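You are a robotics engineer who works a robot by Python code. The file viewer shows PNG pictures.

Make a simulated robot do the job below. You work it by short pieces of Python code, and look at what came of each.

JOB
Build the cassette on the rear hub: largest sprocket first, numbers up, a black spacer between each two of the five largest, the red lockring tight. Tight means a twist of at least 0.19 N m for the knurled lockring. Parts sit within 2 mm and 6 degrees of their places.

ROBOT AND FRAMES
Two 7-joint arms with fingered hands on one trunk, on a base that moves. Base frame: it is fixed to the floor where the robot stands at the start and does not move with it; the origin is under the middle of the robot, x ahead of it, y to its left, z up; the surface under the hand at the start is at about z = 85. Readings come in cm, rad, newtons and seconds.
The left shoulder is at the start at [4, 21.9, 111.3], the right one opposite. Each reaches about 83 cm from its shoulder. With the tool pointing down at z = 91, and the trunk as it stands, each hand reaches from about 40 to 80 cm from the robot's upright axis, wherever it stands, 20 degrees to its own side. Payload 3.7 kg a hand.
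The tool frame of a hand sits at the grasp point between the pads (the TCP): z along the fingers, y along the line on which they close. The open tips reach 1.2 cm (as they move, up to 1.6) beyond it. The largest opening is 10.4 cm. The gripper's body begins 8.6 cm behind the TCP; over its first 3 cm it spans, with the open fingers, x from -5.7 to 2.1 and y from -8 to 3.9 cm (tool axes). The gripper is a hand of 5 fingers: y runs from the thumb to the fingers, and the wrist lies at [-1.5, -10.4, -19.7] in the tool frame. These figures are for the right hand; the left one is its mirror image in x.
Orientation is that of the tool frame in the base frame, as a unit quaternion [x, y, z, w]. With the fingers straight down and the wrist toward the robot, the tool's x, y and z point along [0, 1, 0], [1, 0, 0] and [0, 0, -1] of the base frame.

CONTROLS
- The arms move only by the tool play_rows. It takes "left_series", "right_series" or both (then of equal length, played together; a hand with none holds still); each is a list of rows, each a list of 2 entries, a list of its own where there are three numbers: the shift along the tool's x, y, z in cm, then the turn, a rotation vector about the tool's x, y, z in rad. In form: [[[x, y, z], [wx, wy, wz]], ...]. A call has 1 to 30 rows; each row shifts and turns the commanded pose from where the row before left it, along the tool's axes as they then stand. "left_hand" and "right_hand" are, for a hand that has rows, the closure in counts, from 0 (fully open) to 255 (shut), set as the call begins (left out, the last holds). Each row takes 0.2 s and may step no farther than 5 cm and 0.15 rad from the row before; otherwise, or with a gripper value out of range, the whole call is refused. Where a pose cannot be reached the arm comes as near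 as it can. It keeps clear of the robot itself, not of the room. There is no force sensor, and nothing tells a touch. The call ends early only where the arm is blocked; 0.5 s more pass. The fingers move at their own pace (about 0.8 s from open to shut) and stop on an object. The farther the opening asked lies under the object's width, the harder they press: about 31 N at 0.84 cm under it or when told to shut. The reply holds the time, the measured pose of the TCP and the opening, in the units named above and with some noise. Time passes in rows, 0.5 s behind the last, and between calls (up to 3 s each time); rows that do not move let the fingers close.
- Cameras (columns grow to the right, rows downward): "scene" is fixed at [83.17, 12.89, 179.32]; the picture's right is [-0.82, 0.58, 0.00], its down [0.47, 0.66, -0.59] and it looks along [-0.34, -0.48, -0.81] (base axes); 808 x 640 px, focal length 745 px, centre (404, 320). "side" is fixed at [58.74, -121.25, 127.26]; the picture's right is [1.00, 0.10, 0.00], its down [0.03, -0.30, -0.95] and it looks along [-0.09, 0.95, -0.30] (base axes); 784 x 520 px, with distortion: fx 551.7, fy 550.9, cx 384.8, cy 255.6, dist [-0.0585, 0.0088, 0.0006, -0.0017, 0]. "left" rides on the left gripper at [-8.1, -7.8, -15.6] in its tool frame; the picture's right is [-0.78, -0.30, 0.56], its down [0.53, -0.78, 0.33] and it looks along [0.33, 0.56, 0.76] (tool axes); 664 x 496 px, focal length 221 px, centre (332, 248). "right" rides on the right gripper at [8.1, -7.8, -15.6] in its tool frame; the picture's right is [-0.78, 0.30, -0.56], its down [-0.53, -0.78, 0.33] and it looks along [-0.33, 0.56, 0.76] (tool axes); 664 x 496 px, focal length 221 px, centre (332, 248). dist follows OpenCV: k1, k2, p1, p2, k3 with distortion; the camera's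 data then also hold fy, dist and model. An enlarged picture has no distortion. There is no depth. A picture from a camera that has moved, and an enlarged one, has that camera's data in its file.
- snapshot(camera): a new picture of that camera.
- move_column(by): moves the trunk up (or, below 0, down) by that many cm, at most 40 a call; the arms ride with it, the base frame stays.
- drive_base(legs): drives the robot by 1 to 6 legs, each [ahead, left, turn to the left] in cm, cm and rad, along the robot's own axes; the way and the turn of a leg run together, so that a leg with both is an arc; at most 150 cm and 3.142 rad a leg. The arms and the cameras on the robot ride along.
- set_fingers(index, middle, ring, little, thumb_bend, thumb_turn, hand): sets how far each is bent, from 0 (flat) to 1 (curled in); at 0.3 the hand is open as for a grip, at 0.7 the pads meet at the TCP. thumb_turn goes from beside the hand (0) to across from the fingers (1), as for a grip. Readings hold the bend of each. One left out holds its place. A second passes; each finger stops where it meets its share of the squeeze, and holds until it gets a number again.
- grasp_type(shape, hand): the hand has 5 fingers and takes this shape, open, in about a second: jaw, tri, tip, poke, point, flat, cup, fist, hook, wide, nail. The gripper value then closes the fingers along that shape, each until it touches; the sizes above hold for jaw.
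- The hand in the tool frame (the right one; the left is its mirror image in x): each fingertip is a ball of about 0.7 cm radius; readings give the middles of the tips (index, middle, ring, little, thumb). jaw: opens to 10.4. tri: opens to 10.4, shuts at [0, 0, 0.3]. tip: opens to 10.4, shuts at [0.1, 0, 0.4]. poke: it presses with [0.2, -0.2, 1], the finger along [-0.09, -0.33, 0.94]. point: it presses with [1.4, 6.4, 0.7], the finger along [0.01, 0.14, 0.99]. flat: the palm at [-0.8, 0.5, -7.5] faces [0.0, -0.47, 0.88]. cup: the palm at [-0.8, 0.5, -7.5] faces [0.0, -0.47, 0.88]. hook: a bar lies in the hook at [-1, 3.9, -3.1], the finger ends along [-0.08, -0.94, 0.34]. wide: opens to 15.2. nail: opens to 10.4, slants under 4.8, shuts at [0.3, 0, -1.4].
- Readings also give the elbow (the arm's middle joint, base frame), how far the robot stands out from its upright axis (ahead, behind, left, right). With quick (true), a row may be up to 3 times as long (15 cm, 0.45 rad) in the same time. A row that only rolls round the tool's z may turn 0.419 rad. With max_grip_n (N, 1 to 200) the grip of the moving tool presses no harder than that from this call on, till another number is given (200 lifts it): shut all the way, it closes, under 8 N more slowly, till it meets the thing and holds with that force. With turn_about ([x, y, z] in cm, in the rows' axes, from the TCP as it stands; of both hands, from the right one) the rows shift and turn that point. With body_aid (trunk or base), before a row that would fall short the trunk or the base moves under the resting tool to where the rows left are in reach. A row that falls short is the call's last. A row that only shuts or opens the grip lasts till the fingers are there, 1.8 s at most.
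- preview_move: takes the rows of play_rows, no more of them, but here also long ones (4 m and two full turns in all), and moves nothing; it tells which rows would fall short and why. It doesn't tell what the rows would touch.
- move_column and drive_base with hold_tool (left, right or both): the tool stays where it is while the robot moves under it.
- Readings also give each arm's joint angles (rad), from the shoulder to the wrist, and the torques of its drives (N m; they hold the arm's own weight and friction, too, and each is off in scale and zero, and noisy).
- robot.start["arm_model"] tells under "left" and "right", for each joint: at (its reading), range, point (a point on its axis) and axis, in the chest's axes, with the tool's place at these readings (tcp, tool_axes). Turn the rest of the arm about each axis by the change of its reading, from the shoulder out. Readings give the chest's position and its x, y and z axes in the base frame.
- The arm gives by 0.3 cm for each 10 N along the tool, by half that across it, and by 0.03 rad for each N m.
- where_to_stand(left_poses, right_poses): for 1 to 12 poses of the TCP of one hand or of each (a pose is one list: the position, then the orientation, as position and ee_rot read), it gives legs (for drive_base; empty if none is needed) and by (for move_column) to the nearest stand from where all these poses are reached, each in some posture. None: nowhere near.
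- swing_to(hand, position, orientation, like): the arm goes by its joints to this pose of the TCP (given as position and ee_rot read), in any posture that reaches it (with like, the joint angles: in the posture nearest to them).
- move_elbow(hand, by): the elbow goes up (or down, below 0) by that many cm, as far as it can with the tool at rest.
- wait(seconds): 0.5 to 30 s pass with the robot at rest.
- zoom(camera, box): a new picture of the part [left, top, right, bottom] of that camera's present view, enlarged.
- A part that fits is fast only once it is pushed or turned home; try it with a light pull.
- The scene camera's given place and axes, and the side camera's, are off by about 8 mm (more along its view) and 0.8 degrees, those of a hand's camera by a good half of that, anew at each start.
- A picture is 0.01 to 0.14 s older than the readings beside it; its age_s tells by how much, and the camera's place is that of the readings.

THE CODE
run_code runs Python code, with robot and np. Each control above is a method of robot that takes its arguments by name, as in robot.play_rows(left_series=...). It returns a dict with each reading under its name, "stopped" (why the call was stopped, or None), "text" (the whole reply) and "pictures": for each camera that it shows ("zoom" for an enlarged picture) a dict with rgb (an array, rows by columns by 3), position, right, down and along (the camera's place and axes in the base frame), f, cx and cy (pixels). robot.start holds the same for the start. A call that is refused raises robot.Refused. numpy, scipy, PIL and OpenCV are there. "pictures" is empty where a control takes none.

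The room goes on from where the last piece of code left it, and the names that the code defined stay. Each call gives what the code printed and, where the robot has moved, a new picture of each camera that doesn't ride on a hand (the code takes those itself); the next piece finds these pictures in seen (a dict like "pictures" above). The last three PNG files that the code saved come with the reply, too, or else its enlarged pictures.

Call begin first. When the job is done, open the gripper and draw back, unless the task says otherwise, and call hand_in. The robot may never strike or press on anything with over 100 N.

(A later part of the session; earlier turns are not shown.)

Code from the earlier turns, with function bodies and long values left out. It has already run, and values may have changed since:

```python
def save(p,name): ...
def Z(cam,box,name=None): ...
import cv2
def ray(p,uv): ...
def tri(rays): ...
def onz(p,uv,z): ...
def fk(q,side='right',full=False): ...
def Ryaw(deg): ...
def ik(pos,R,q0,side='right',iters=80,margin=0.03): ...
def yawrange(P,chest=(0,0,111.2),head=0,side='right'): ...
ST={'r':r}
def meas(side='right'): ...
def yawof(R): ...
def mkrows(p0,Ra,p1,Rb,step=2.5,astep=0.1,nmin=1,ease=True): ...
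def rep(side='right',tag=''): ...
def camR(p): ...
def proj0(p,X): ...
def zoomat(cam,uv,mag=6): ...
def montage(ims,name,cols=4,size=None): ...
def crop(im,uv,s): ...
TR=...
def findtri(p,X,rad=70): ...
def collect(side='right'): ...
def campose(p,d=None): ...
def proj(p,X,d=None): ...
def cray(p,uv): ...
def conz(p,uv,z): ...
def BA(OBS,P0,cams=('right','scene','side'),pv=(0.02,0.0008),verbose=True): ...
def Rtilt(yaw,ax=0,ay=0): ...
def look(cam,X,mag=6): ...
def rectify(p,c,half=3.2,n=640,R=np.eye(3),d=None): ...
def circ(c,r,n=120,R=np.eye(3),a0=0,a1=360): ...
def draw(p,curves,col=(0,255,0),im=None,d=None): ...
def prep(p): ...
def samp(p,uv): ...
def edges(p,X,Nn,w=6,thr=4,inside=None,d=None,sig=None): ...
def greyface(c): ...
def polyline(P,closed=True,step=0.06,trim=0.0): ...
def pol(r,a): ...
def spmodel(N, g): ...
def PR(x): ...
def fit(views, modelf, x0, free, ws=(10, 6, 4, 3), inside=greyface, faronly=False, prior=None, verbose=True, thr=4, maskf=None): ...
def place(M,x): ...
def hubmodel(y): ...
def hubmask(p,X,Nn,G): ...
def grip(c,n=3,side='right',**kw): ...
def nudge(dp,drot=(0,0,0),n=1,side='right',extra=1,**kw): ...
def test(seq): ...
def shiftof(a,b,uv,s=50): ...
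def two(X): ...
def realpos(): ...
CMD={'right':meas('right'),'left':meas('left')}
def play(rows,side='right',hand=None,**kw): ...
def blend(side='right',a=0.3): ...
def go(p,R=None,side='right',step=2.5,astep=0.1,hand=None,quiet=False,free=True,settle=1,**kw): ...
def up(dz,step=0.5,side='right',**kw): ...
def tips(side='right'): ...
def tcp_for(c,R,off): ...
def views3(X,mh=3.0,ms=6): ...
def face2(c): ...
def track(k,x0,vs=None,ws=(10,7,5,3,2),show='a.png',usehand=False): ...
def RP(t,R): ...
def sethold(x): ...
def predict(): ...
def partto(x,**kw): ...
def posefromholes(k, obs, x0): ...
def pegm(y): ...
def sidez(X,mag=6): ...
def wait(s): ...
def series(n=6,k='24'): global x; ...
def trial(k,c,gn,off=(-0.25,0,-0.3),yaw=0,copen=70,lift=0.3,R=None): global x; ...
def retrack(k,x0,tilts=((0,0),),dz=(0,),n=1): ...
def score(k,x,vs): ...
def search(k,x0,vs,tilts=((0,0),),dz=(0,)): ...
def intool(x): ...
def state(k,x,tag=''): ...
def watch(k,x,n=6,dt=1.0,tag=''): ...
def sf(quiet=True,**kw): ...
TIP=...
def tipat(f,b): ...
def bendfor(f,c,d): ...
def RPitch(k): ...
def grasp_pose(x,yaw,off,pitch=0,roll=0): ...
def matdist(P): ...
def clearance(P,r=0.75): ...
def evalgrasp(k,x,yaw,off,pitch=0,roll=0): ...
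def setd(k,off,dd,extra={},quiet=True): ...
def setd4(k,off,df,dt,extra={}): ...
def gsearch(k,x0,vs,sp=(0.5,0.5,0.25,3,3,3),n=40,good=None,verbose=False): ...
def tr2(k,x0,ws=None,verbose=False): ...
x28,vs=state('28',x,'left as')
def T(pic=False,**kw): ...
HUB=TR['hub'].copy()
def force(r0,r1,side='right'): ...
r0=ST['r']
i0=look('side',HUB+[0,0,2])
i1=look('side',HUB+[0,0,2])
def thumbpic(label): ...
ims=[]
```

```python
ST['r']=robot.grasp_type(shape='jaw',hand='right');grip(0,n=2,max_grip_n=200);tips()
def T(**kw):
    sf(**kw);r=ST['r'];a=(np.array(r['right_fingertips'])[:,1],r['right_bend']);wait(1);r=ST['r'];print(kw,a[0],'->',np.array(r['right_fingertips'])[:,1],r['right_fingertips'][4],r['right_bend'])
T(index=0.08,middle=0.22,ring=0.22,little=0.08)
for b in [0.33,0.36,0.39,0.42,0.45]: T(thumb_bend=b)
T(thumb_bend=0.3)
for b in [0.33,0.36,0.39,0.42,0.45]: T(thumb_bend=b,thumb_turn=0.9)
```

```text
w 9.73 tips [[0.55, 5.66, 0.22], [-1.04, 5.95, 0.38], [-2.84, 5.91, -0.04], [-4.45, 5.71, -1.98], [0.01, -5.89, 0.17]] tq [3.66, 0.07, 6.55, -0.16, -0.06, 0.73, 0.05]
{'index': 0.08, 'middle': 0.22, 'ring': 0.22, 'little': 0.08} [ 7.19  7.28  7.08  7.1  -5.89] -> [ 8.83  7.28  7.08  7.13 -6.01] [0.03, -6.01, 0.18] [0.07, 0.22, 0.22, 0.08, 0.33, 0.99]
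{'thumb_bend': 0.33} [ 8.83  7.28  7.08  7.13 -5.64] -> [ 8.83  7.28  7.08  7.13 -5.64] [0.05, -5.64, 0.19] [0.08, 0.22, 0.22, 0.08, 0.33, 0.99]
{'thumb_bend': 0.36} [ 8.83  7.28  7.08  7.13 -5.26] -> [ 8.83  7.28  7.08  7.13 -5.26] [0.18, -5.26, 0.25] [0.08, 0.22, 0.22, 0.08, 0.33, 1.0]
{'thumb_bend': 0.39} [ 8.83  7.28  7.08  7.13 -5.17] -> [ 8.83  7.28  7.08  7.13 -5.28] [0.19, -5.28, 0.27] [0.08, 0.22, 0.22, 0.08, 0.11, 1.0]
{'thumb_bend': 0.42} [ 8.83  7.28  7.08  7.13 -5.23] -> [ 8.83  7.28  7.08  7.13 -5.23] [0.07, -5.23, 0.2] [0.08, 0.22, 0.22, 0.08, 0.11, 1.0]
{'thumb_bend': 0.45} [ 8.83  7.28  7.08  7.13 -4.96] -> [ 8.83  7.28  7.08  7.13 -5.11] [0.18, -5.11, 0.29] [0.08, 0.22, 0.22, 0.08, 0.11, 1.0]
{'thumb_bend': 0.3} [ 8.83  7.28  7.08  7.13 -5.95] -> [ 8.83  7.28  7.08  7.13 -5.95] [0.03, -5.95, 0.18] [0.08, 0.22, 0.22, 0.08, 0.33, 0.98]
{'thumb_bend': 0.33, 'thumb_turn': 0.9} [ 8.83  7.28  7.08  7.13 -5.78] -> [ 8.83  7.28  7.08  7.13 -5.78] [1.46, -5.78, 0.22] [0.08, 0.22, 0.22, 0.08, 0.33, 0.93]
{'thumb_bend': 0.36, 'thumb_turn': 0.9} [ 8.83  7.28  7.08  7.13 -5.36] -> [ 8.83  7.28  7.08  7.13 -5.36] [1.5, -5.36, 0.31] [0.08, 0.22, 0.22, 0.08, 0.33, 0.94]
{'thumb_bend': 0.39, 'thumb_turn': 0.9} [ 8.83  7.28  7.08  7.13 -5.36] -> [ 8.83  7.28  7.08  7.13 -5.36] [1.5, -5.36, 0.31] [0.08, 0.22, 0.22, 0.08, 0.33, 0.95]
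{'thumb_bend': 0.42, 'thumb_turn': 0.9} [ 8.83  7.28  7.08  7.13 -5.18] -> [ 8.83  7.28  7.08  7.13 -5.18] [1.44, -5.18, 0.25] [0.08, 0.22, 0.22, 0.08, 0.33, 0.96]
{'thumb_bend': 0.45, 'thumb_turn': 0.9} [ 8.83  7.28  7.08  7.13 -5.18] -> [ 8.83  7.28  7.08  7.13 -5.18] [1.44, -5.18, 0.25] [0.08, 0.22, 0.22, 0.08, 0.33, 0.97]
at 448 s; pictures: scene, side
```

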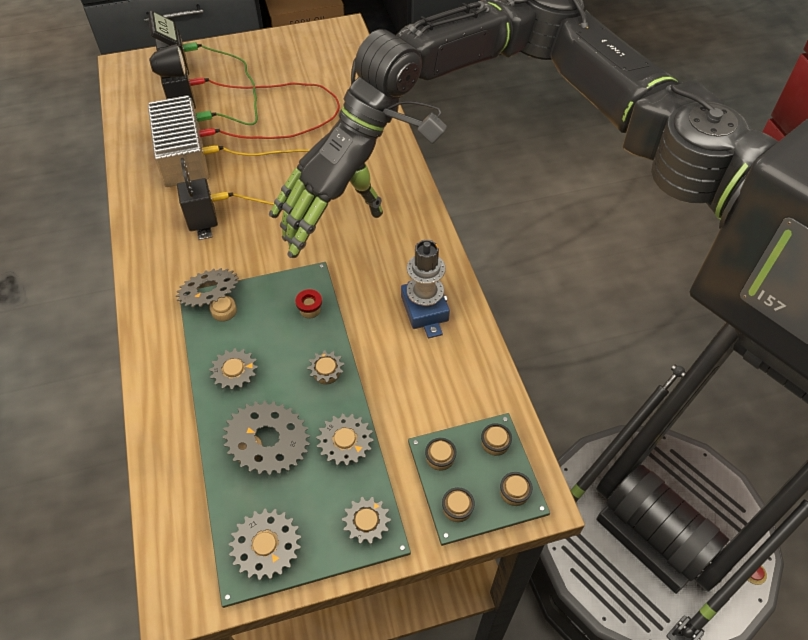

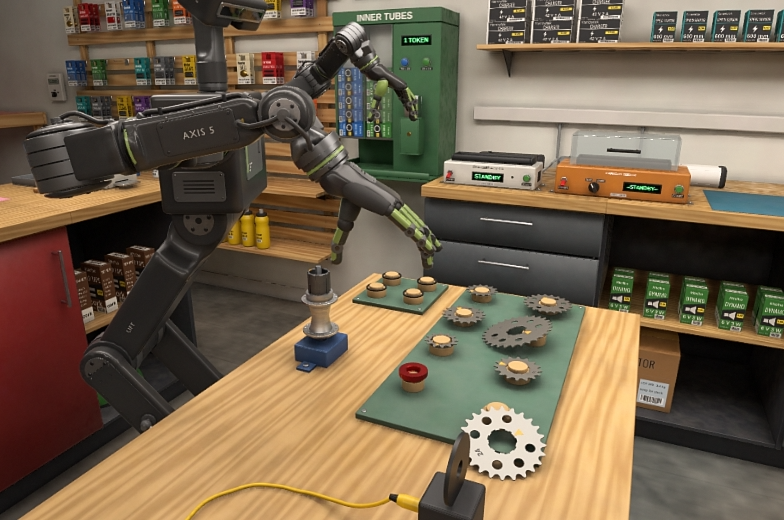

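```python
TIP['middle'][1]=[-1.1,7.62,.1];TIP['middle'][2]=[-1.08,6.83,.35]
def evalgrasp(k,x,yaw,off,pitch=0,roll=0,fs=('middle','ring','thumb')):
    p,R=grasp_pose(x,yaw,off,pitch,roll);out=[]
    for f in fs:
        cl=[]
        for dd in(0.7,1.5):
            b=bendfor(f,off,RPitch(k)+dd);cl.append(clearance(p+R@tipat(f,b),0.8))
        b=bendfor(f,off,RPitch(k)+.7);t,Rs=PR(x)
        out.append('%s b%.3f depth %.2f clr %.2f %.2f'%(f,b,-(p+R@tipat(f,b)-t)@Rs[:,2]-0.09,*cl))
    print(k,yaw,out);return p,R
def preview(p,R,side='right'):
    p0,R0_=CMD[side];return robot.preview_move(**{side+'_series':mkrows(p0,R0_,np.array(p,float),R,8,0.3)})['text']
x28,vs=state('28',x28)
OFF28=(-1.0,0.85,-0.65)
for yaw in[-99,-92,-85,-80]: p,R=evalgrasp('28',x28,yaw,OFF28,2)
p,R=grasp_pose(x28,-88,OFF28,2);print(preview(p,R))
sf(index=0.05,middle=0.16,ring=0.15,little=0.08,thumb_bend=0.26,thumb_turn=1.0);wait(1);tips()
```

```text
x [ 72.09 -36.11  87.84  -2.59 -15.99 -51.4 ] sc 1141 tool [11.12 23.6  16.15] w 12.59 d [17.84 20.34 21.63 30.36] tz [-1.54  0.05 -0.41  0.25] tx [ 1.11 -1.03 -2.85  1.44]
28 -99 ['middle b0.225 depth 1.01 clr -0.06 0.24', 'ring b0.230 depth 0.46 clr -0.03 0.32', 'thumb b0.340 depth 0.61 clr 0.62 0.91']
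28 -92 ['middle b0.225 depth 1.01 clr 0.16 0.48', 'ring b0.230 depth 0.46 clr 0.18 0.56', 'thumb b0.340 depth 0.61 clr 0.40 0.67']
28 -85 ['middle b0.225 depth 1.01 clr 0.37 0.72', 'ring b0.230 depth 0.46 clr 0.39 0.80', 'thumb b0.340 depth 0.61 clr 0.18 0.42']
28 -80 ['middle b0.225 depth 1.01 clr 0.52 0.89', 'ring b0.230 depth 0.46 clr 0.55 0.97', 'thumb b0.340 depth 0.61 clr 0.03 0.25']
every row is in reach
right fingertips at the last pose, as now bent (base frame): [[74.0, -43.9, 89.4], [72.4, -42.5, 87.3], [70.5, -42.4, 87.2], [67.8, -42.6, 89.3], [74.4, -29.9, 87.5]]
   w 14.09 tips [[0.97, 9.07, -1.86], [-1.11, 8.18, -0.18], [-3.09, 8.01, -0.91], [-5.01, 7.13, -3.14], [0.04, -6.31, 0.08]] tq [3.44, 0.17, 6.48, -0.33, -0.01, 0.74, 0.03]
at 450 s; pictures: scene, side, 970_zoom.png, 971_zoom.png
```

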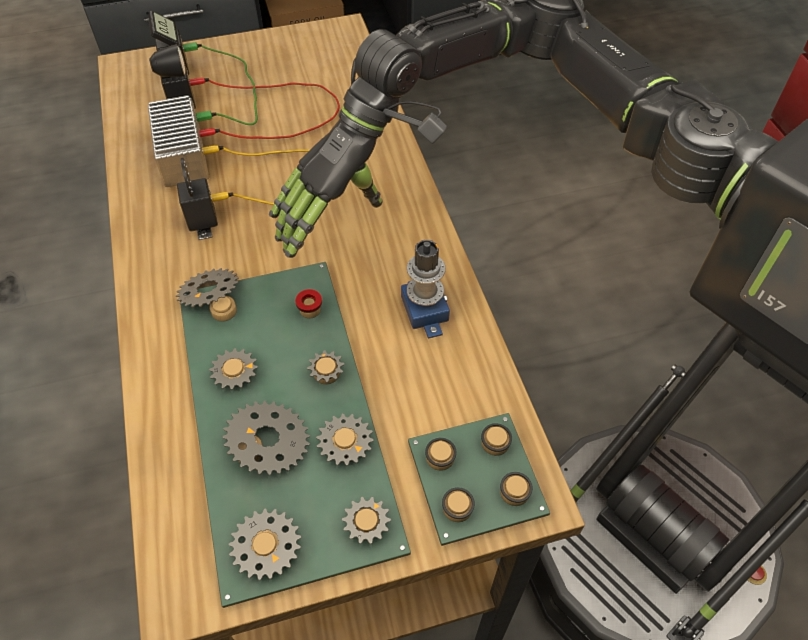

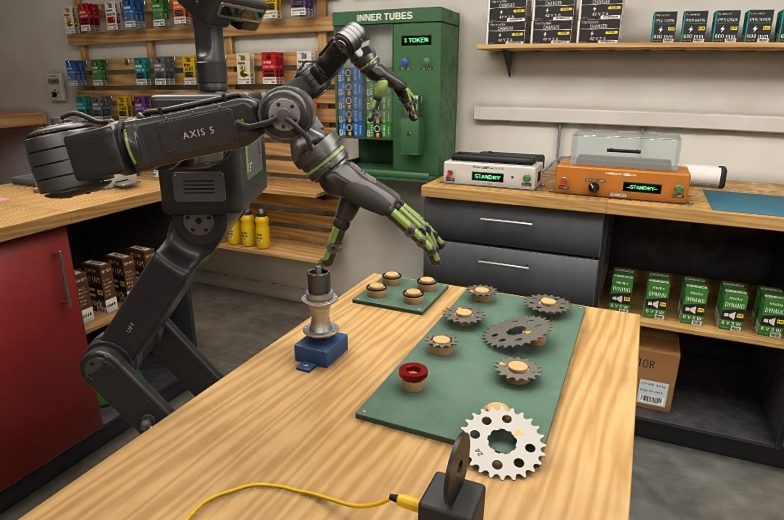

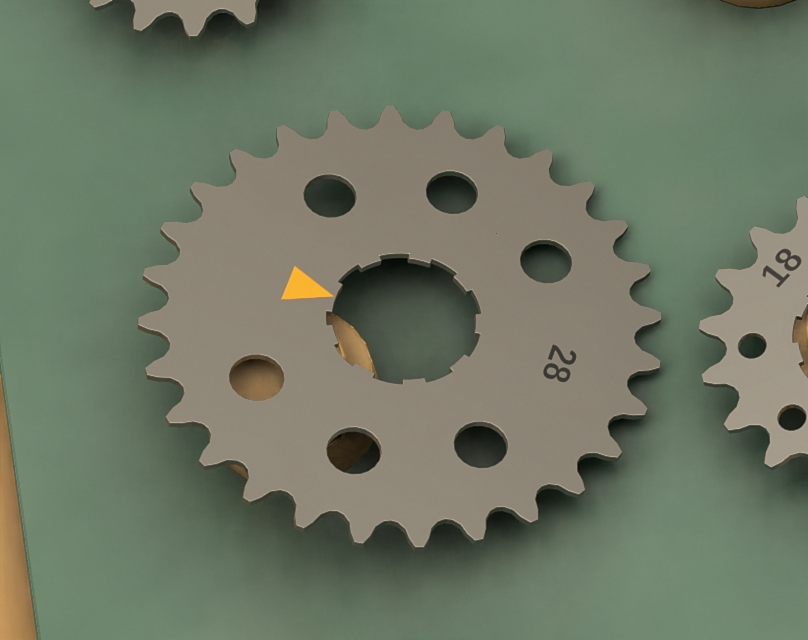

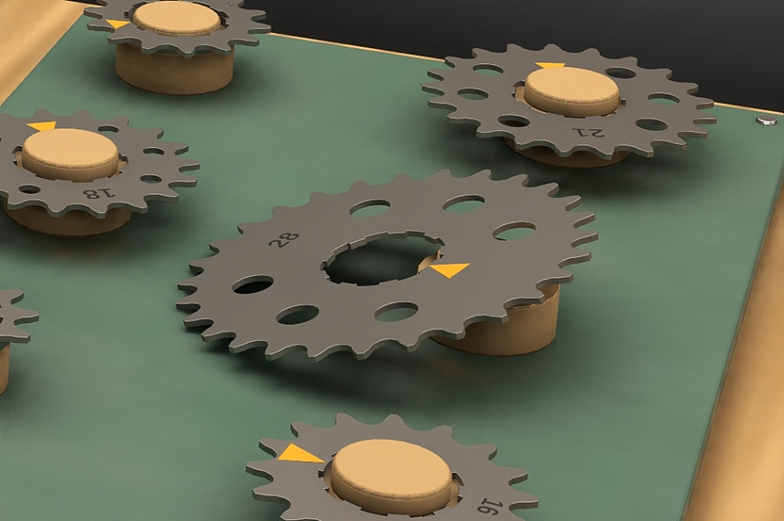

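```python
def setm(k,off,df,dt=None,fs=('middle','ring'),extra={}):
    dt=df if dt is None else dt
    Rr=RPitch(k) if k.isdigit() else RADS[k]
    b={f:bendfor(f,off,Rr+df) for f in fs};b['thumb_bend']=bendfor('thumb',off,Rr+dt)
    sf(**b,**extra);return b
go([66,-38,100],Ryaw(-50),quiet=True)
p,R=grasp_pose(x28,-88,OFF28,2)
go(p-R[:,2]*5,R);print(ST['r']['right_elbow'])
go(p-R[:,2]*1.5,R,step=1.0);print(ST['r']['right_elbow'])
go(p,R,step=0.4);print(ST['r']['right_elbow'])
x,vs=state('28',x28,'pre')
for dd in [1.15,0.92,0.8,0.7]:
    b=setm('28',OFF28,dd);x,vs=state('28',x,dd)
print(b,ST['r']['right_bend'])
montage([v['rgb'] for v in vs],'a.png',2)
```

```text
go right [ 71.827 -35.178  92.283] yaw -87.9 err [-0.02  0.01 -0.04] [-0.08  0.15  0.26] q [ 1.34  0.75 -1.38  1.31  0.7  -1.74  2.22]
[39.72, -40.44, 111.77]
go right [ 72.787 -35.212  88.917] yaw -87.9 err [-0.02  0.08  0.  ] [0.13 0.27 0.4 ] q [ 1.28  0.71 -1.38  1.21  0.67 -1.66  2.22]
[40.25, -39.54, 110.07]
go right [ 73.198 -35.226  87.475] yaw -87.9 err [-0.05 -0.11  0.23] [0.03 0.15 0.27] q [ 1.26  0.69 -1.39  1.17  0.66 -1.62  2.22]
[40.3, -39.23, 109.38]
pre x [ 72.09 -36.11  87.85  -2.63 -15.96 -51.41] sc 537 tool [-1.01  0.82 -0.58] w 14.09 d [8.49 7.37 7.53 7.2 ] tz [-1.86 -0.18 -0.87  0.08] tx [ 0.97 -1.11 -2.95  0.04]
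1.15 x [ 72.09 -36.11  87.84  -2.65 -15.94 -51.41] sc 525 tool [-1.01  0.82 -0.58] w 13.8 d [8.49 7.01 6.94 6.93] tz [-1.86  0.03 -0.64  0.05] tx [ 0.97 -1.15 -2.89  0.04]
0.92 x [ 71.9  -36.39  87.82  -2.46 -15.87 -52.34] sc 534 tool [-1.21  1.08 -0.61] w 13.7 d [8.28 6.39 6.28 7.1 ] tz [-1.86  0.17 -0.44  0.26] tx [ 0.97 -1.09 -2.78  0.33]
0.8 x [ 71.78 -36.17  87.76  -1.23 -15.78 -50.51] sc 427 tool [-1.32  0.86 -0.59] w 13.88 d [8.53 6.48 6.27 7.22] tz [-1.86  0.12 -0.25  0.08] tx [ 0.97 -1.05 -2.83  0.38]
0.7 x [ 71.92 -35.66  87.8   -2.67 -15.66 -52.51] sc 513 tool [-1.16  0.36 -0.59] w 13.88 d [8.97 6.87 7.5  6.81] tz [-1.86  0.17 -0.68  0.17] tx [ 0.97 -1.1  -2.97  0.94]
{'middle': 0.225, 'ring': 0.23, 'thumb_bend': 0.33999999999999997} [0.05, 0.22, 0.18, 0.08, 0.14, 0.97]
at 463 s; pictures: scene, side, a.png
```

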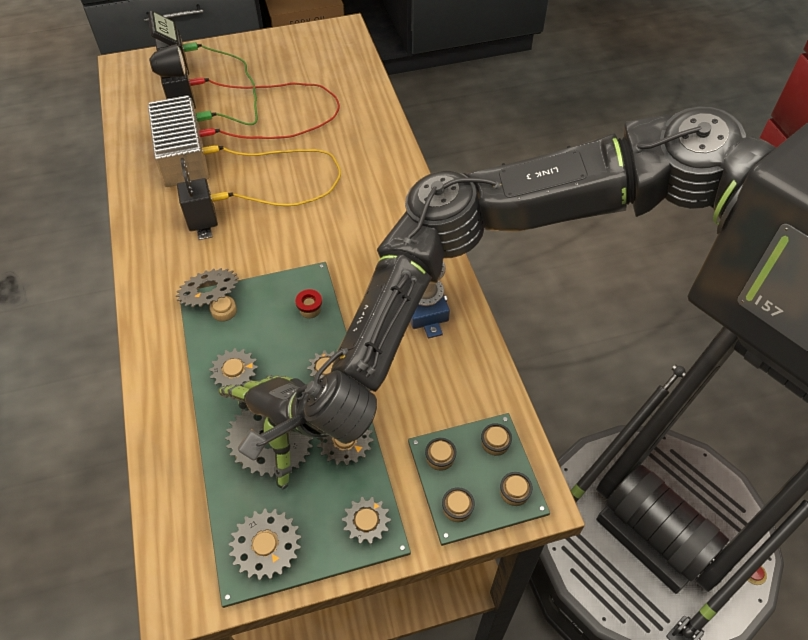

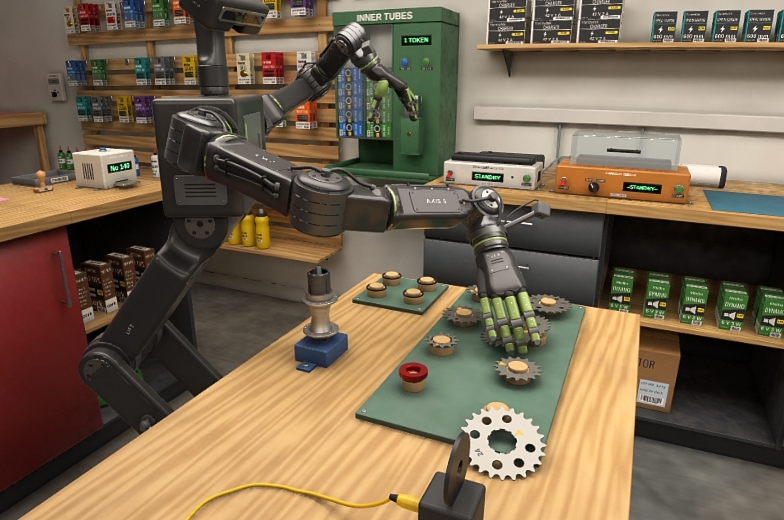

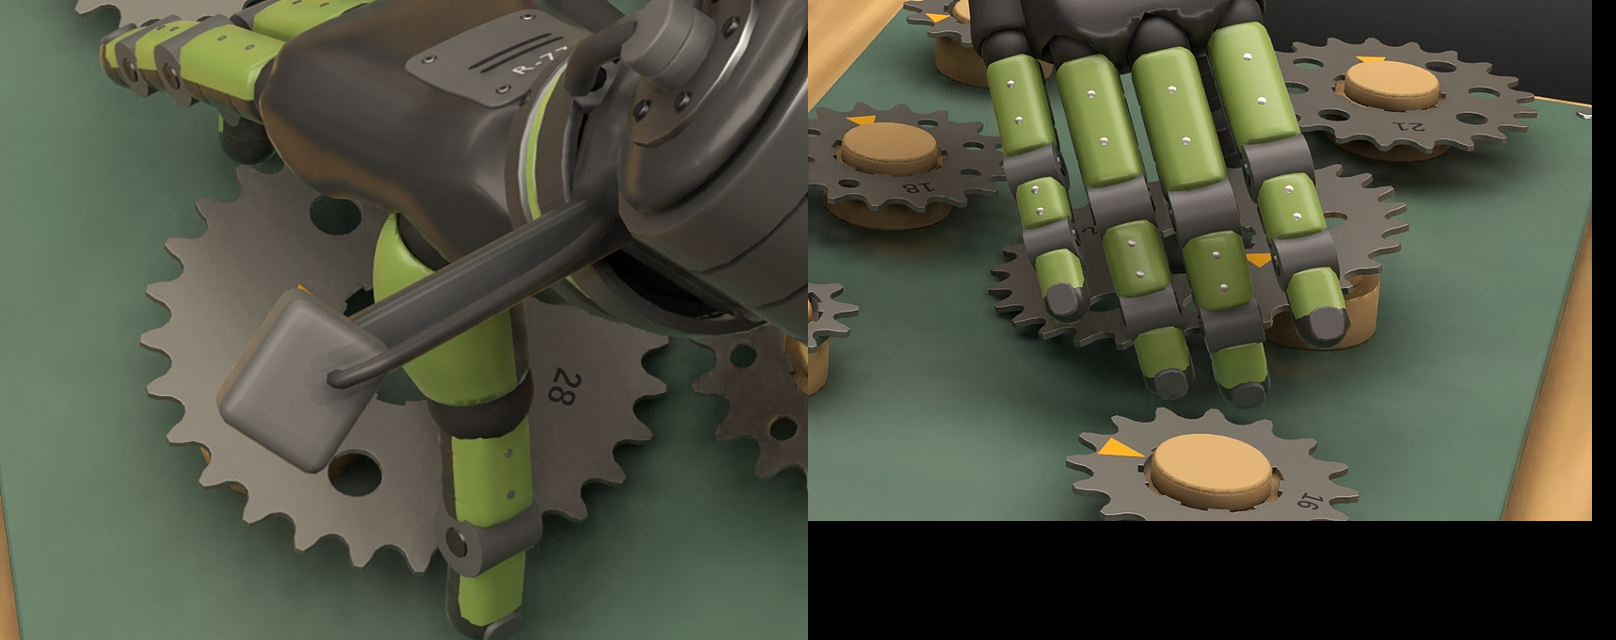

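```python
sf(middle=0.15,ring=0.14,thumb_bend=0.22)
x28,vs=state('28',x,'open')
def TL(**kw):
    r=robot.set_fingers(hand='left',**kw);a=np.array(r['left_fingertips'])[:,1];r=robot.wait(seconds=1);ST['r']=r;print(kw,a,'->',np.array(r['left_fingertips'])[:,1],r['left_fingertips'][4],r['left_bend'])
TL(index=0.05,middle=0.2,ring=0.2,little=0.08,thumb_bend=0.3,thumb_turn=1.0)
TL(thumb_bend=0.45)
TL(middle=0.45,ring=0.45)
TL(middle=0.2,ring=0.2)
TL(index=0.45)
TL(index=0.05,thumb_bend=0.3)
TL(middle=0.45,ring=0.45,thumb_bend=0.45)
TL(middle=0.2,ring=0.2,thumb_bend=0.3)
TL(middle=0.21,ring=0.21,thumb_bend=0.45)
TL(thumb_bend=0.55)
TL(thumb_bend=0.7)
```

```text
open x [ 71.81 -35.73  87.78  -2.07 -15.49 -52.03] sc 535 tool [-1.28  0.42 -0.6 ] w 14.37 d [8.94 7.93 7.88 7.1 ] tz [-1.86 -0.32 -1.06 -0.08] tx [ 0.97 -1.08 -3.02 -0.05]
{'index': 0.05, 'middle': 0.2, 'ring': 0.2, 'little': 0.08, 'thumb_bend': 0.3, 'thumb_turn': 1.0} [ 7.64  7.69  7.42  7.16 -5.99] -> [ 8.73  7.69  7.42  7.15 -5.99] [-0.02, -5.99, 0.17] [0.07, 0.2, 0.2, 0.07, 0.34, 0.98]
{'thumb_bend': 0.45} [ 9.07  7.69  7.42  7.15 -5.03] -> [ 9.07  7.69  7.42  7.15 -5.  ] [0.14, -5.0, 0.24] [0.05, 0.2, 0.2, 0.07, 0.33, 1.0]
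{'middle': 0.45, 'ring': 0.45} [ 9.07  4.06  4.12  7.15 -4.47] -> [ 9.07  4.06  4.12  7.15 -4.1 ] [-0.05, -4.1, 0.22] [0.05, 0.45, 0.45, 0.07, 0.39, 0.98]
{'middle': 0.2, 'ring': 0.2} [ 9.07  7.56  7.33  7.15 -4.1 ] -> [ 9.07  7.58  7.36  7.15 -4.88] [0.04, -4.88, 0.3] [0.05, 0.2, 0.2, 0.07, 0.11, 1.0]
{'index': 0.45} [ 4.67  7.58  7.36  7.15 -5.01] -> [ 4.02  7.58  7.36  7.15 -4.06] [0.0, -4.06, 0.29] [0.44, 0.2, 0.2, 0.07, 0.38, 0.98]
{'index': 0.05, 'thumb_bend': 0.3} [ 8.83  7.58  7.36  7.15 -5.98] -> [ 9.21  7.58  7.36  7.15 -5.98] [0.04, -5.98, 0.11] [0.03, 0.2, 0.2, 0.07, 0.34, 1.0]
{'middle': 0.45, 'ring': 0.45, 'thumb_bend': 0.45} [ 9.21  3.98  4.07  7.15 -4.28] -> [ 9.21  3.98  4.07  7.15 -4.06] [-0.02, -4.06, 0.33] [0.03, 0.45, 0.44, 0.07, 0.4, 0.98]
{'middle': 0.2, 'ring': 0.2, 'thumb_bend': 0.3} [ 9.21  7.5   7.19  7.15 -5.97] -> [ 9.21  7.5   7.32  7.15 -6.05] [0.0, -6.05, 0.03] [0.03, 0.2, 0.2, 0.07, 0.24, 0.98]
{'middle': 0.21, 'ring': 0.21, 'thumb_bend': 0.45} [ 9.21  7.52  7.16  7.15 -5.09] -> [ 9.21  7.52  7.16  7.15 -5.09] [0.04, -5.09, 0.37] [0.03, 0.21, 0.21, 0.07, 0.33, 1.0]
{'thumb_bend': 0.55} [ 9.21  7.52  7.16  7.15 -4.2 ] -> [ 9.21  7.52  7.16  7.15 -4.29] [0.16, -4.29, 0.44] [0.03, 0.21, 0.21, 0.07, 0.11, 1.0]
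{'thumb_bend': 0.7} [ 9.21  7.52  7.16  7.15 -1.87] -> [ 9.21  7.52  7.16  7.15 -1.85] [0.16, -1.85, 0.63] [0.03, 0.21, 0.21, 0.07, 0.81, 1.0]
at 488 s; pictures: scene, side, 996_zoom.png, 997_zoom.png
```

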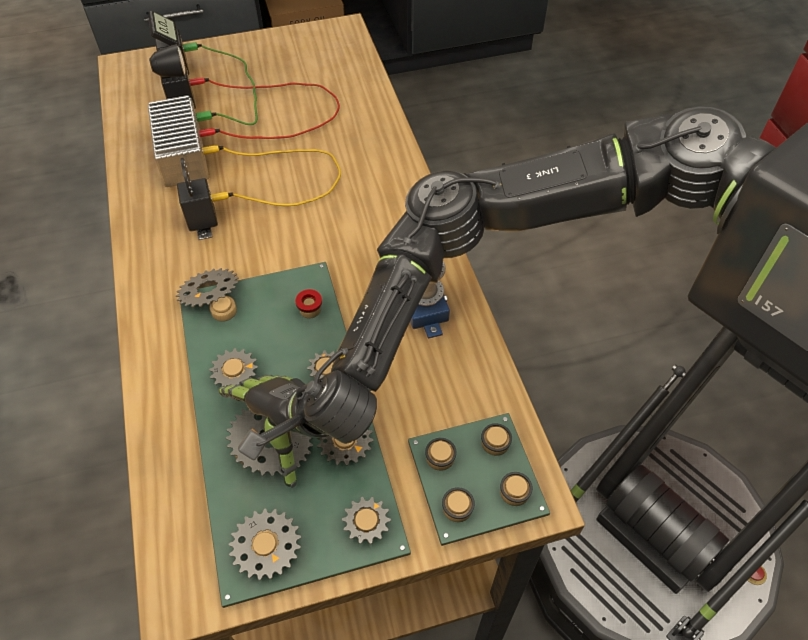

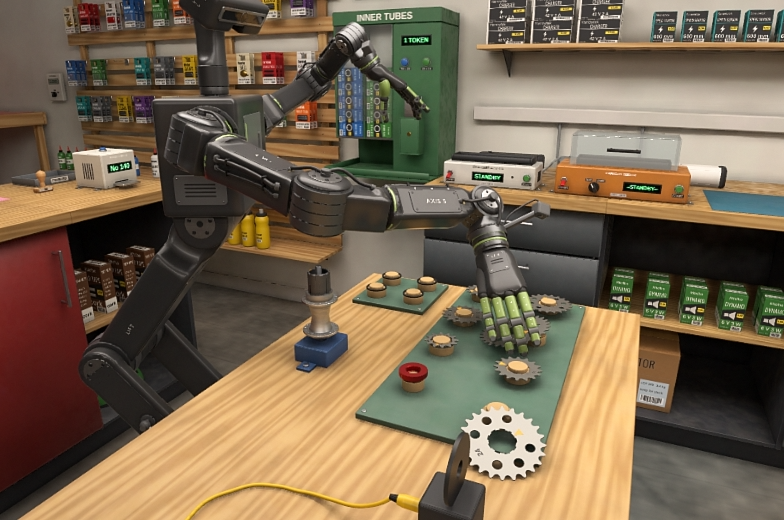

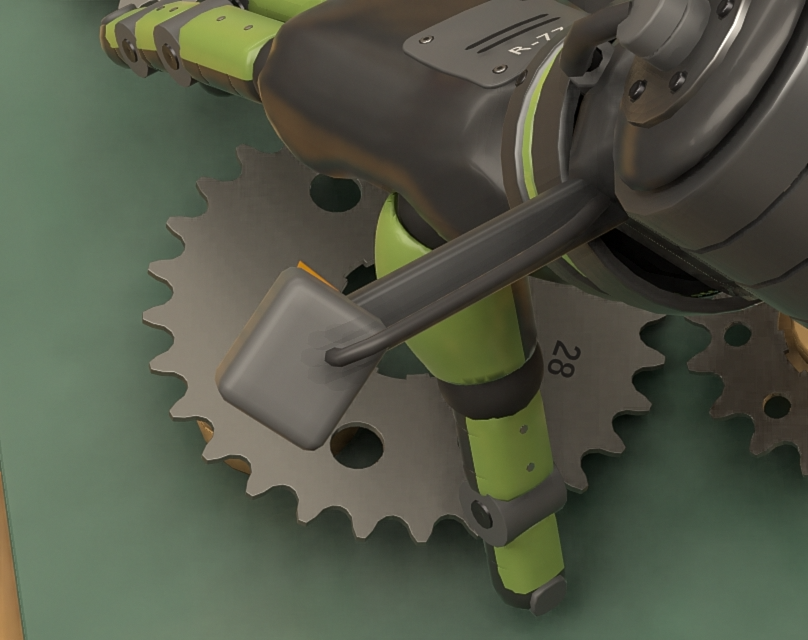

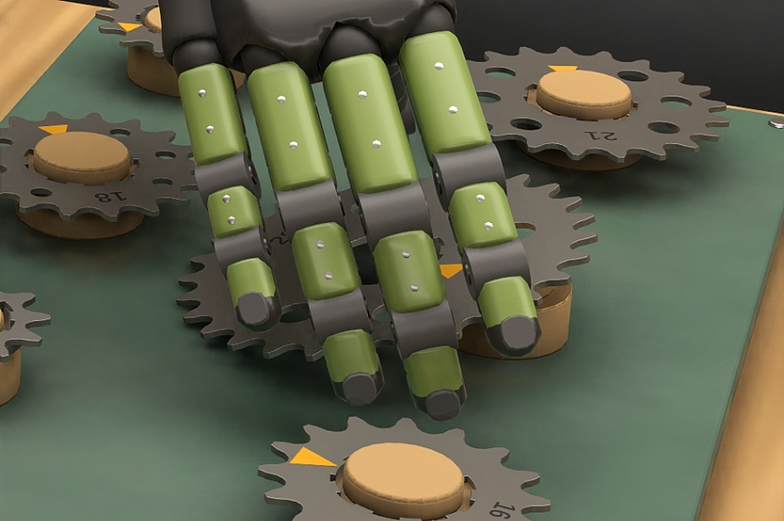

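```python
TL(thumb_bend=0.3)
TL(little=0.95);TL(little=0.95)
TL(thumb_bend=0.45)
TL(thumb_bend=0.38)
TL(little=0.45,thumb_bend=0.3);TL(little=0.45)
TL(thumb_bend=0.45)
TL(little=0.08,index=0.95,thumb_bend=0.3);TL(index=0.95)
TL(thumb_bend=0.45)
print(ST['r']['left_fingertips'])
```

```text
{'thumb_bend': 0.3} [ 9.21  7.52  7.16  7.15 -5.7 ] -> [ 9.21  7.52  7.16  7.15 -6.02] [-0.02, -6.02, 0.22] [0.03, 0.21, 0.21, 0.07, 0.31, 0.98]
{'little': 0.95} [ 9.21  7.52  7.16  2.18 -6.02] -> [ 9.21  7.52  7.16 -1.34 -5.85] [-0.03, -5.85, 0.25] [0.03, 0.21, 0.21, 0.8, 0.27, 0.97]
{'little': 0.95} [ 9.21  7.52  7.16 -1.79 -5.96] -> [ 9.21  7.52  7.16 -1.36 -5.96] [0.0, -5.96, 0.23] [0.03, 0.21, 0.21, 0.94, 0.34, 0.97]
{'thumb_bend': 0.45} [ 9.21  7.52  7.16 -1.31 -4.15] -> [ 9.21  7.52  7.16 -1.31 -4.15] [0.02, -4.15, 0.33] [0.03, 0.21, 0.21, 0.95, 0.41, 0.98]
{'thumb_bend': 0.38} [ 9.21  7.52  7.16 -1.31 -4.93] -> [ 9.21  7.52  7.16 -1.31 -4.93] [-0.04, -4.93, 0.26] [0.03, 0.21, 0.21, 0.95, 0.34, 0.98]
{'little': 0.45, 'thumb_bend': 0.3} [ 9.21  7.52  7.16  0.44 -6.04] -> [ 9.21  7.52  7.16  1.39 -6.04] [-0.01, -6.04, 0.16] [0.03, 0.21, 0.21, 0.7, 0.34, 0.97]
{'little': 0.45} [ 9.21  7.52  7.16  3.25 -6.04] -> [ 9.21  7.52  7.16  4.21 -6.04] [-0.01, -6.04, 0.16] [0.03, 0.21, 0.21, 0.45, 0.34, 0.97]
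{'thumb_bend': 0.45} [ 9.21  7.52  7.16  4.21 -4.77] -> [ 9.21  7.52  7.16  4.21 -4.59] [0.1, -4.59, 0.25] [0.03, 0.21, 0.21, 0.45, 0.33, 0.99]
{'little': 0.08, 'index': 0.95, 'thumb_bend': 0.3} [ 3.24  7.52  7.16  6.31 -5.98] -> [-1.19  7.52  7.16  7.15 -6.01] [-0.02, -6.01, 0.23] [0.79, 0.21, 0.21, 0.07, 0.33, 0.97]
{'index': 0.95} [-1.67  7.52  7.16  7.15 -5.99] -> [-1.21  7.52  7.16  7.15 -5.99] [0.06, -5.99, 0.18] [0.95, 0.21, 0.21, 0.07, 0.33, 0.97]
{'thumb_bend': 0.45} [-1.22  7.52  7.16  7.15 -4.14] -> [-1.22  7.52  7.16  7.15 -4.14] [0.01, -4.14, 0.3] [0.95, 0.21, 0.21, 0.07, 0.46, 0.99]
[[-0.48, -1.22, -4.84], [1.01, 7.52, 0.06], [2.9, 7.16, -0.45], [5.0, 7.15, -3.0], [0.01, -4.14, 0.3]]
at 512 s; pictures: scene, side
```

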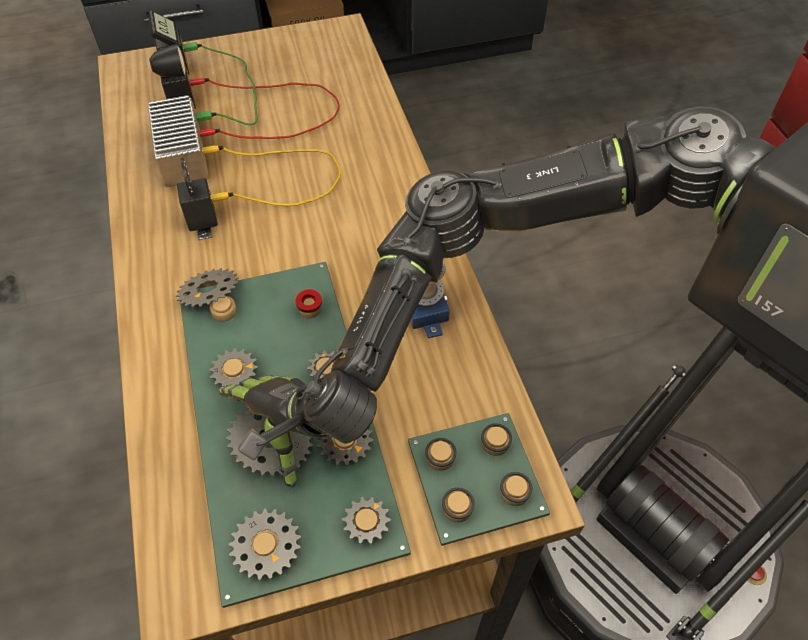

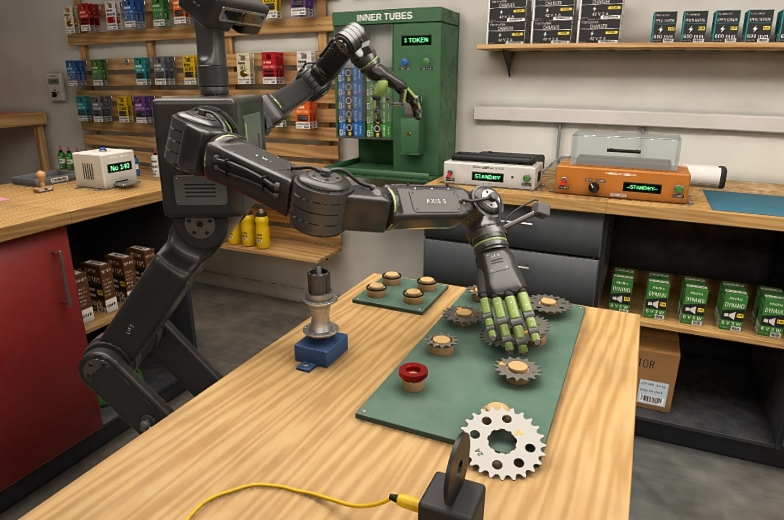

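```python
p,R=CMD['right'];go(p-R[:,2]*3.5,R,step=1.0,quiet=True)
sf(little=0.95,thumb_bend=0.24,thumb_turn=1.0);wait(2);sf(little=0.95);tips()
x28,vs=state('28',x28,'lying')
for yaw in[-92,-85,-80]: evalgrasp('28',x28,yaw,OFF28,2)
```

```text
w 14.21 tips [[0.97, 9.07, -1.86], [-1.08, 8.35, -0.32], [-3.02, 8.11, -1.06], [-3.3, -1.41, -5.75], [-0.05, -6.33, 0.03]] tq [15.75, 1.93, 5.13, 1.05, -0.79, -0.19, 0.02]
lying x [ 71.81 -35.73  87.79  -2.09 -15.48 -52.02] sc 783 tool [-1.24  0.45  2.92] w 14.21 d [8.9  7.9  7.86 6.89] tz [-1.86 -0.32 -1.06  0.03] tx [ 0.97 -1.08 -3.02 -0.05]
28 -92 ['middle b0.225 depth 1.01 clr 0.05 0.36', 'ring b0.230 depth 0.46 clr 0.09 0.46', 'thumb b0.340 depth 0.61 clr 0.39 0.66']
28 -85 ['middle b0.225 depth 1.01 clr 0.25 0.60', 'ring b0.230 depth 0.46 clr 0.29 0.70', 'thumb b0.340 depth 0.61 clr 0.18 0.42']
28 -80 ['middle b0.225 depth 1.01 clr 0.40 0.76', 'ring b0.230 depth 0.46 clr 0.44 0.86', 'thumb b0.340 depth 0.61 clr 0.03 0.25']
at 517 s; pictures: scene, side, 1048_zoom.png, 1049_zoom.png
```

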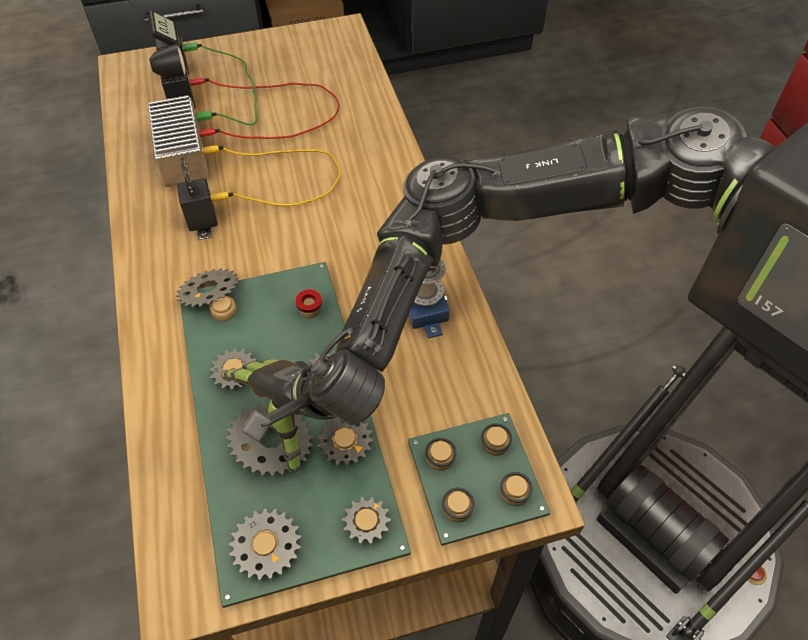

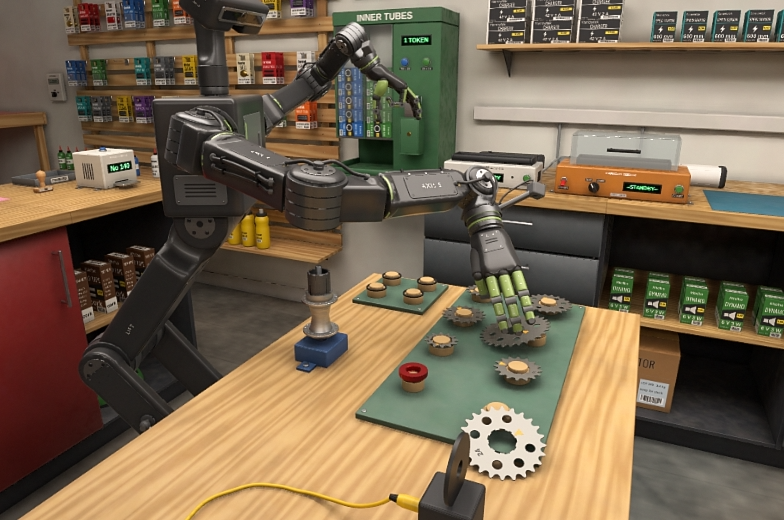

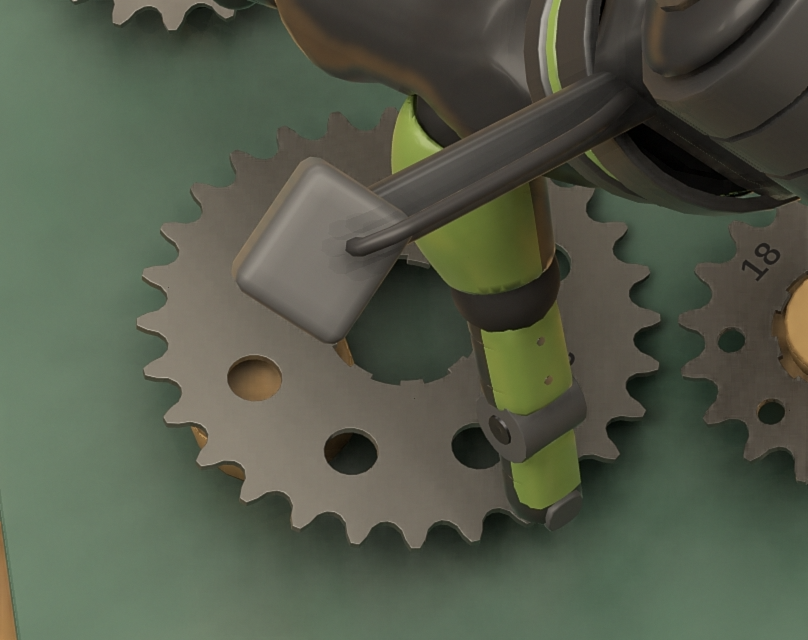

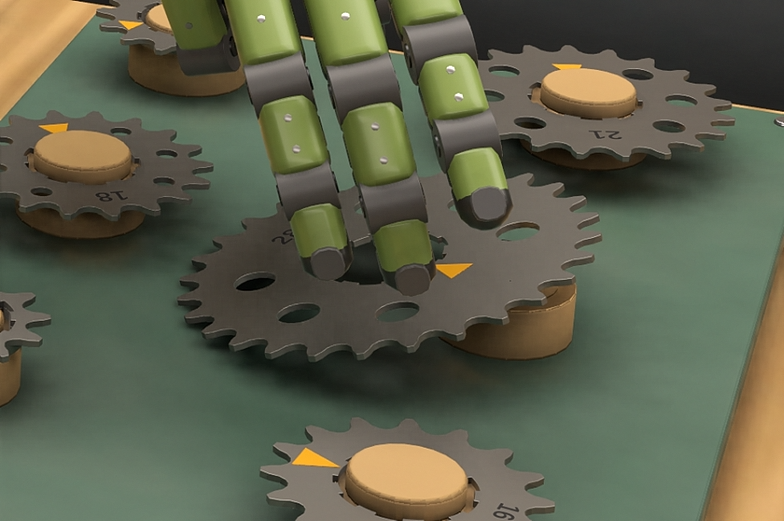

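```python
p,R=grasp_pose(x28,-86,OFF28,2)
go(p-R[:,2]*2.5,R,quiet=True);go(p,R,step=0.5)
x,vs=state('28',x28,'pre')
for dd in [1.15,0.98,0.88,0.8,0.72]:
    xo=x.copy();b=setm('28',OFF28,dd);x,vs=state('28',x,dd);print('     ',b,ST['r']['right_bend'],np.array(ST['r']['right_fingertips'])[:,1])
    if np.linalg.norm(x[:2]-xo[:2])>0.3:break
montage([v['rgb'] for v in vs],'a.png',2)
```

```text
go right [ 72.879 -34.806  87.406] yaw -85.9 err [0.06 0.06 0.  ] [ 0.01 -0.32 -0.33] q [ 1.26  0.7  -1.4   1.21  0.66 -1.62  2.22]
pre x [ 71.81 -35.73  87.79  -2.1  -15.48 -52.02] sc 574 tool [-1.02  0.87 -0.65] w 14.21 d [8.44 7.48 7.52 7.26] tz [-1.86 -0.32 -1.06  0.03] tx [ 0.97 -1.08 -3.02 -0.05]
1.15 x [ 71.81 -35.73  87.79  -2.09 -15.47 -52.03] sc 573 tool [-1.02  0.87 -0.65] w 13.82 d [8.44 6.97 6.86 6.89] tz [-1.86  0.04 -0.55  0.09] tx [ 0.97 -1.21 -2.89  0.03]
      {'middle': 0.197, 'ring': 0.197, 'thumb_bend': 0.30300000000000005} [0.05, 0.19, 0.19, 0.95, 0.16, 0.98] [ 9.07  7.83  7.47 -1.32 -5.94]
0.98 x [ 71.81 -35.73  87.79  -2.13 -15.47 -52.03] sc 573 tool [-1.02  0.87 -0.65] w 13.73 d [8.44 6.75 6.79 6.81] tz [-1.86  0.01 -0.47  0.23] tx [ 0.97 -1.12 -2.9   0.06]
      {'middle': 0.20800000000000002, 'ring': 0.20900000000000002, 'thumb_bend': 0.317} [0.05, 0.2, 0.2, 0.95, 0.34, 0.97] [ 9.07  7.62  7.39 -1.32 -5.86]
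0.88 x [ 71.67 -36.01  87.77  -2.88 -15.15 -53.21] sc 572 tool [-1.17  1.14 -0.67] w 13.3 d [8.22 6.34 6.46 6.67] tz [-1.86  0.09 -0.45  0.21] tx [ 0.97 -1.12 -2.93  0.16]
      {'middle': 0.21400000000000002, 'ring': 0.21700000000000003, 'thumb_bend': 0.325} [0.05, 0.21, 0.21, 0.95, 0.33, 0.97] [ 9.07  7.48  7.35 -1.32 -5.4 ]
at 522 s; pictures: scene, side, a.png
```

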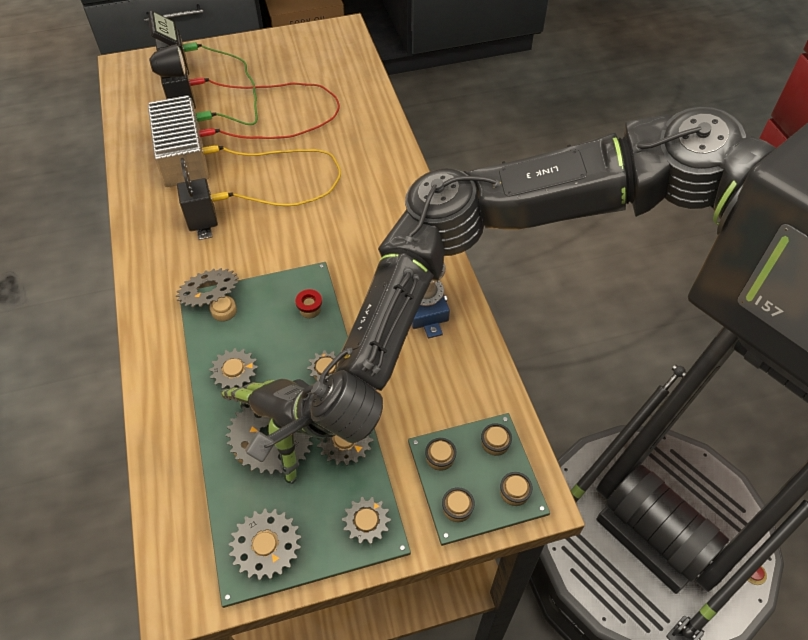

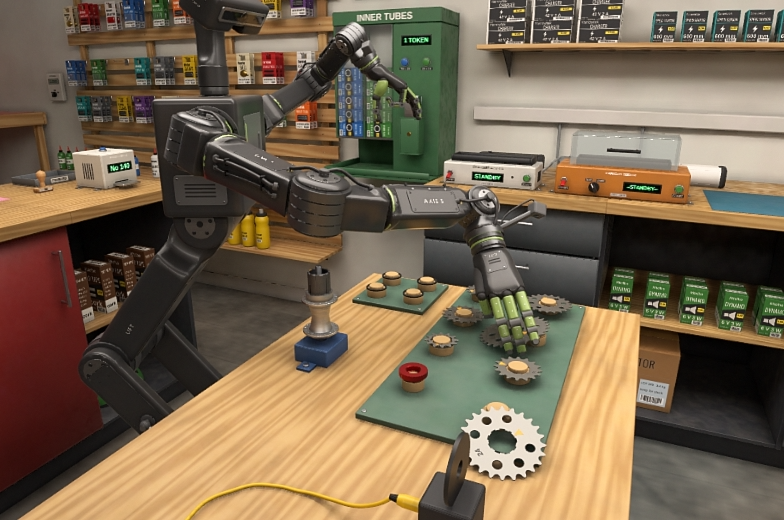

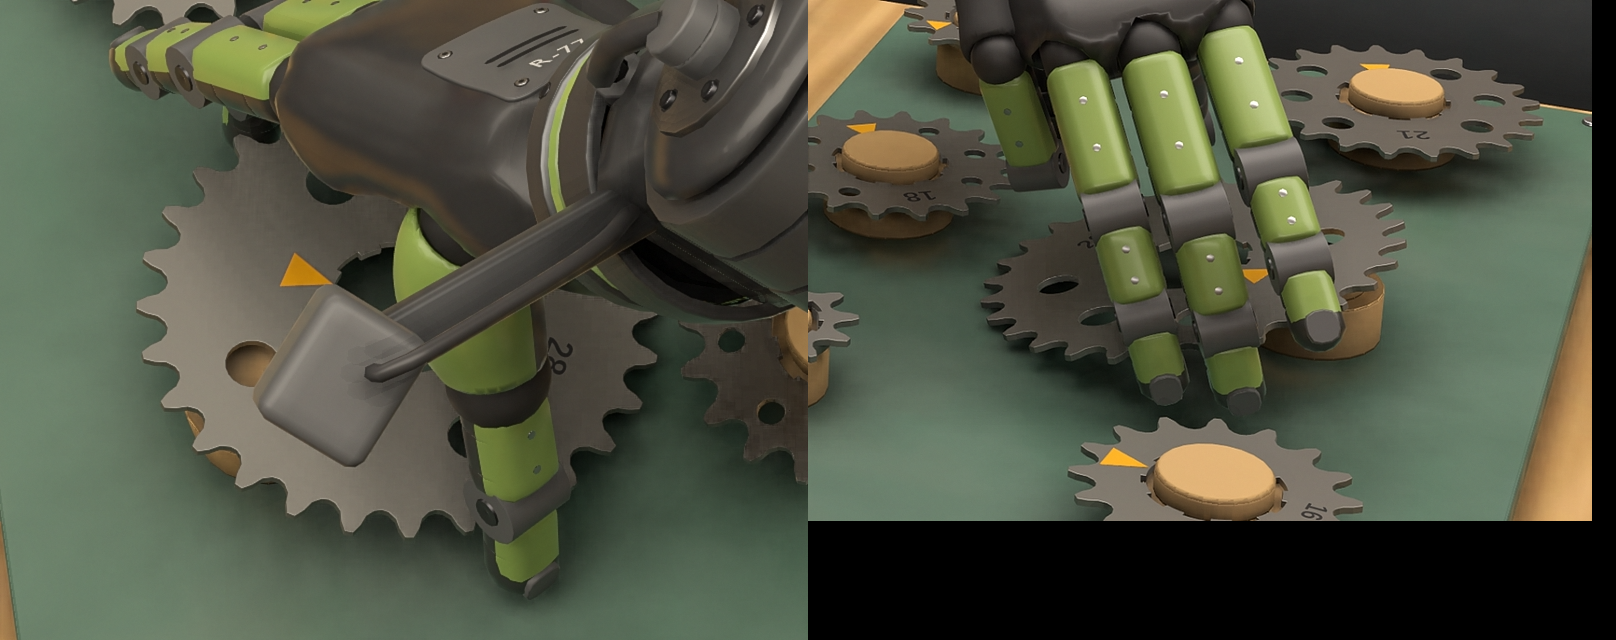

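```python
def st2(k,x,tag=''):
    x,vs=state(k,x,tag);t,R=PR(x);print('        y',np.array(ST['r']['right_fingertips'])[:,1],'low %.2f'%(circ(t,RPitch(k)+.26,360,R)[:,2].min()-0.17));return x,vs
for i in range(3): wait(0.7);x,vs=st2('28',x,'hold')
up(0.3,step=0.15,free=False,quiet=True);x[2]+=0.15
for i in range(3):
    x,vs=st2('28',x,'lift');wait(0.7)
montage([v['rgb'] for v in vs],'a.png',2)
```

```text
hold x [ 71.66 -35.87  87.75  -2.02 -15.25 -52.91] sc 570 tool [-1.17  1.   -0.66] w 13.44 d [8.35 6.41 6.48 6.68] tz [-1.86  0.12 -0.5   0.18] tx [ 0.97 -1.13 -2.88 -0.01]
        y [ 9.07  7.41  7.25 -1.32 -5.58] low 86.01
hold x [ 71.62 -36.08  87.77  -3.94 -14.92 -53.79] sc 573 tool [-1.22  1.21 -0.68] w 12.98 d [8.16 6.46 6.38 6.49] tz [-1.86  0.01 -0.51  0.41] tx [ 0.97 -1.04 -2.87  0.14]
        y [ 9.07  7.66  7.37 -1.32 -5.14] low 86.02
hold x [ 71.42 -36.03  87.74  -3.88 -14.66 -55.66] sc 522 tool [-1.42  1.15 -0.72] w 13.62 d [8.28 6.06 6.31 7.07] tz [-1.86  0.15 -0.45  0.21] tx [ 0.97 -1.13 -2.88 -0.04]
        y [ 9.07  7.2   7.29 -1.32 -5.79] low 86.02
lift x [ 71.18 -35.49  87.66  -1.14 -14.37 -51.14] sc 529 tool [-1.71  0.58 -0.41] w 13.79 d [8.91 6.7  6.18 6.65] tz [-1.86  0.04 -0.1   0.  ] tx [ 0.97 -1.   -2.68 -0.63]
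        y [ 9.07  7.24  6.68 -1.32 -5.99] low 86.02
lift x [ 71.18 -35.48  87.67  -1.12 -14.36 -51.16] sc 545 tool [-1.72  0.57 -0.42] w 13.79 d [8.92 6.71 6.19 6.65] tz [-1.86  0.04 -0.1   0.  ] tx [ 0.97 -1.   -2.68 -0.63]
        y [ 9.07  7.24  6.68 -1.32 -5.99] low 86.02
lift x [ 71.18 -35.48  87.67  -1.13 -14.35 -51.15] sc 532 tool [-1.72  0.57 -0.42] w 13.79 d [8.91 6.71 6.19 6.65] tz [-1.86  0.04 -0.1   0.  ] tx [ 0.97 -1.   -2.68 -0.63]
        y [ 9.07  7.24  6.68 -1.32 -5.99] low 86.02
at 528 s; pictures: scene, side, a.png
```

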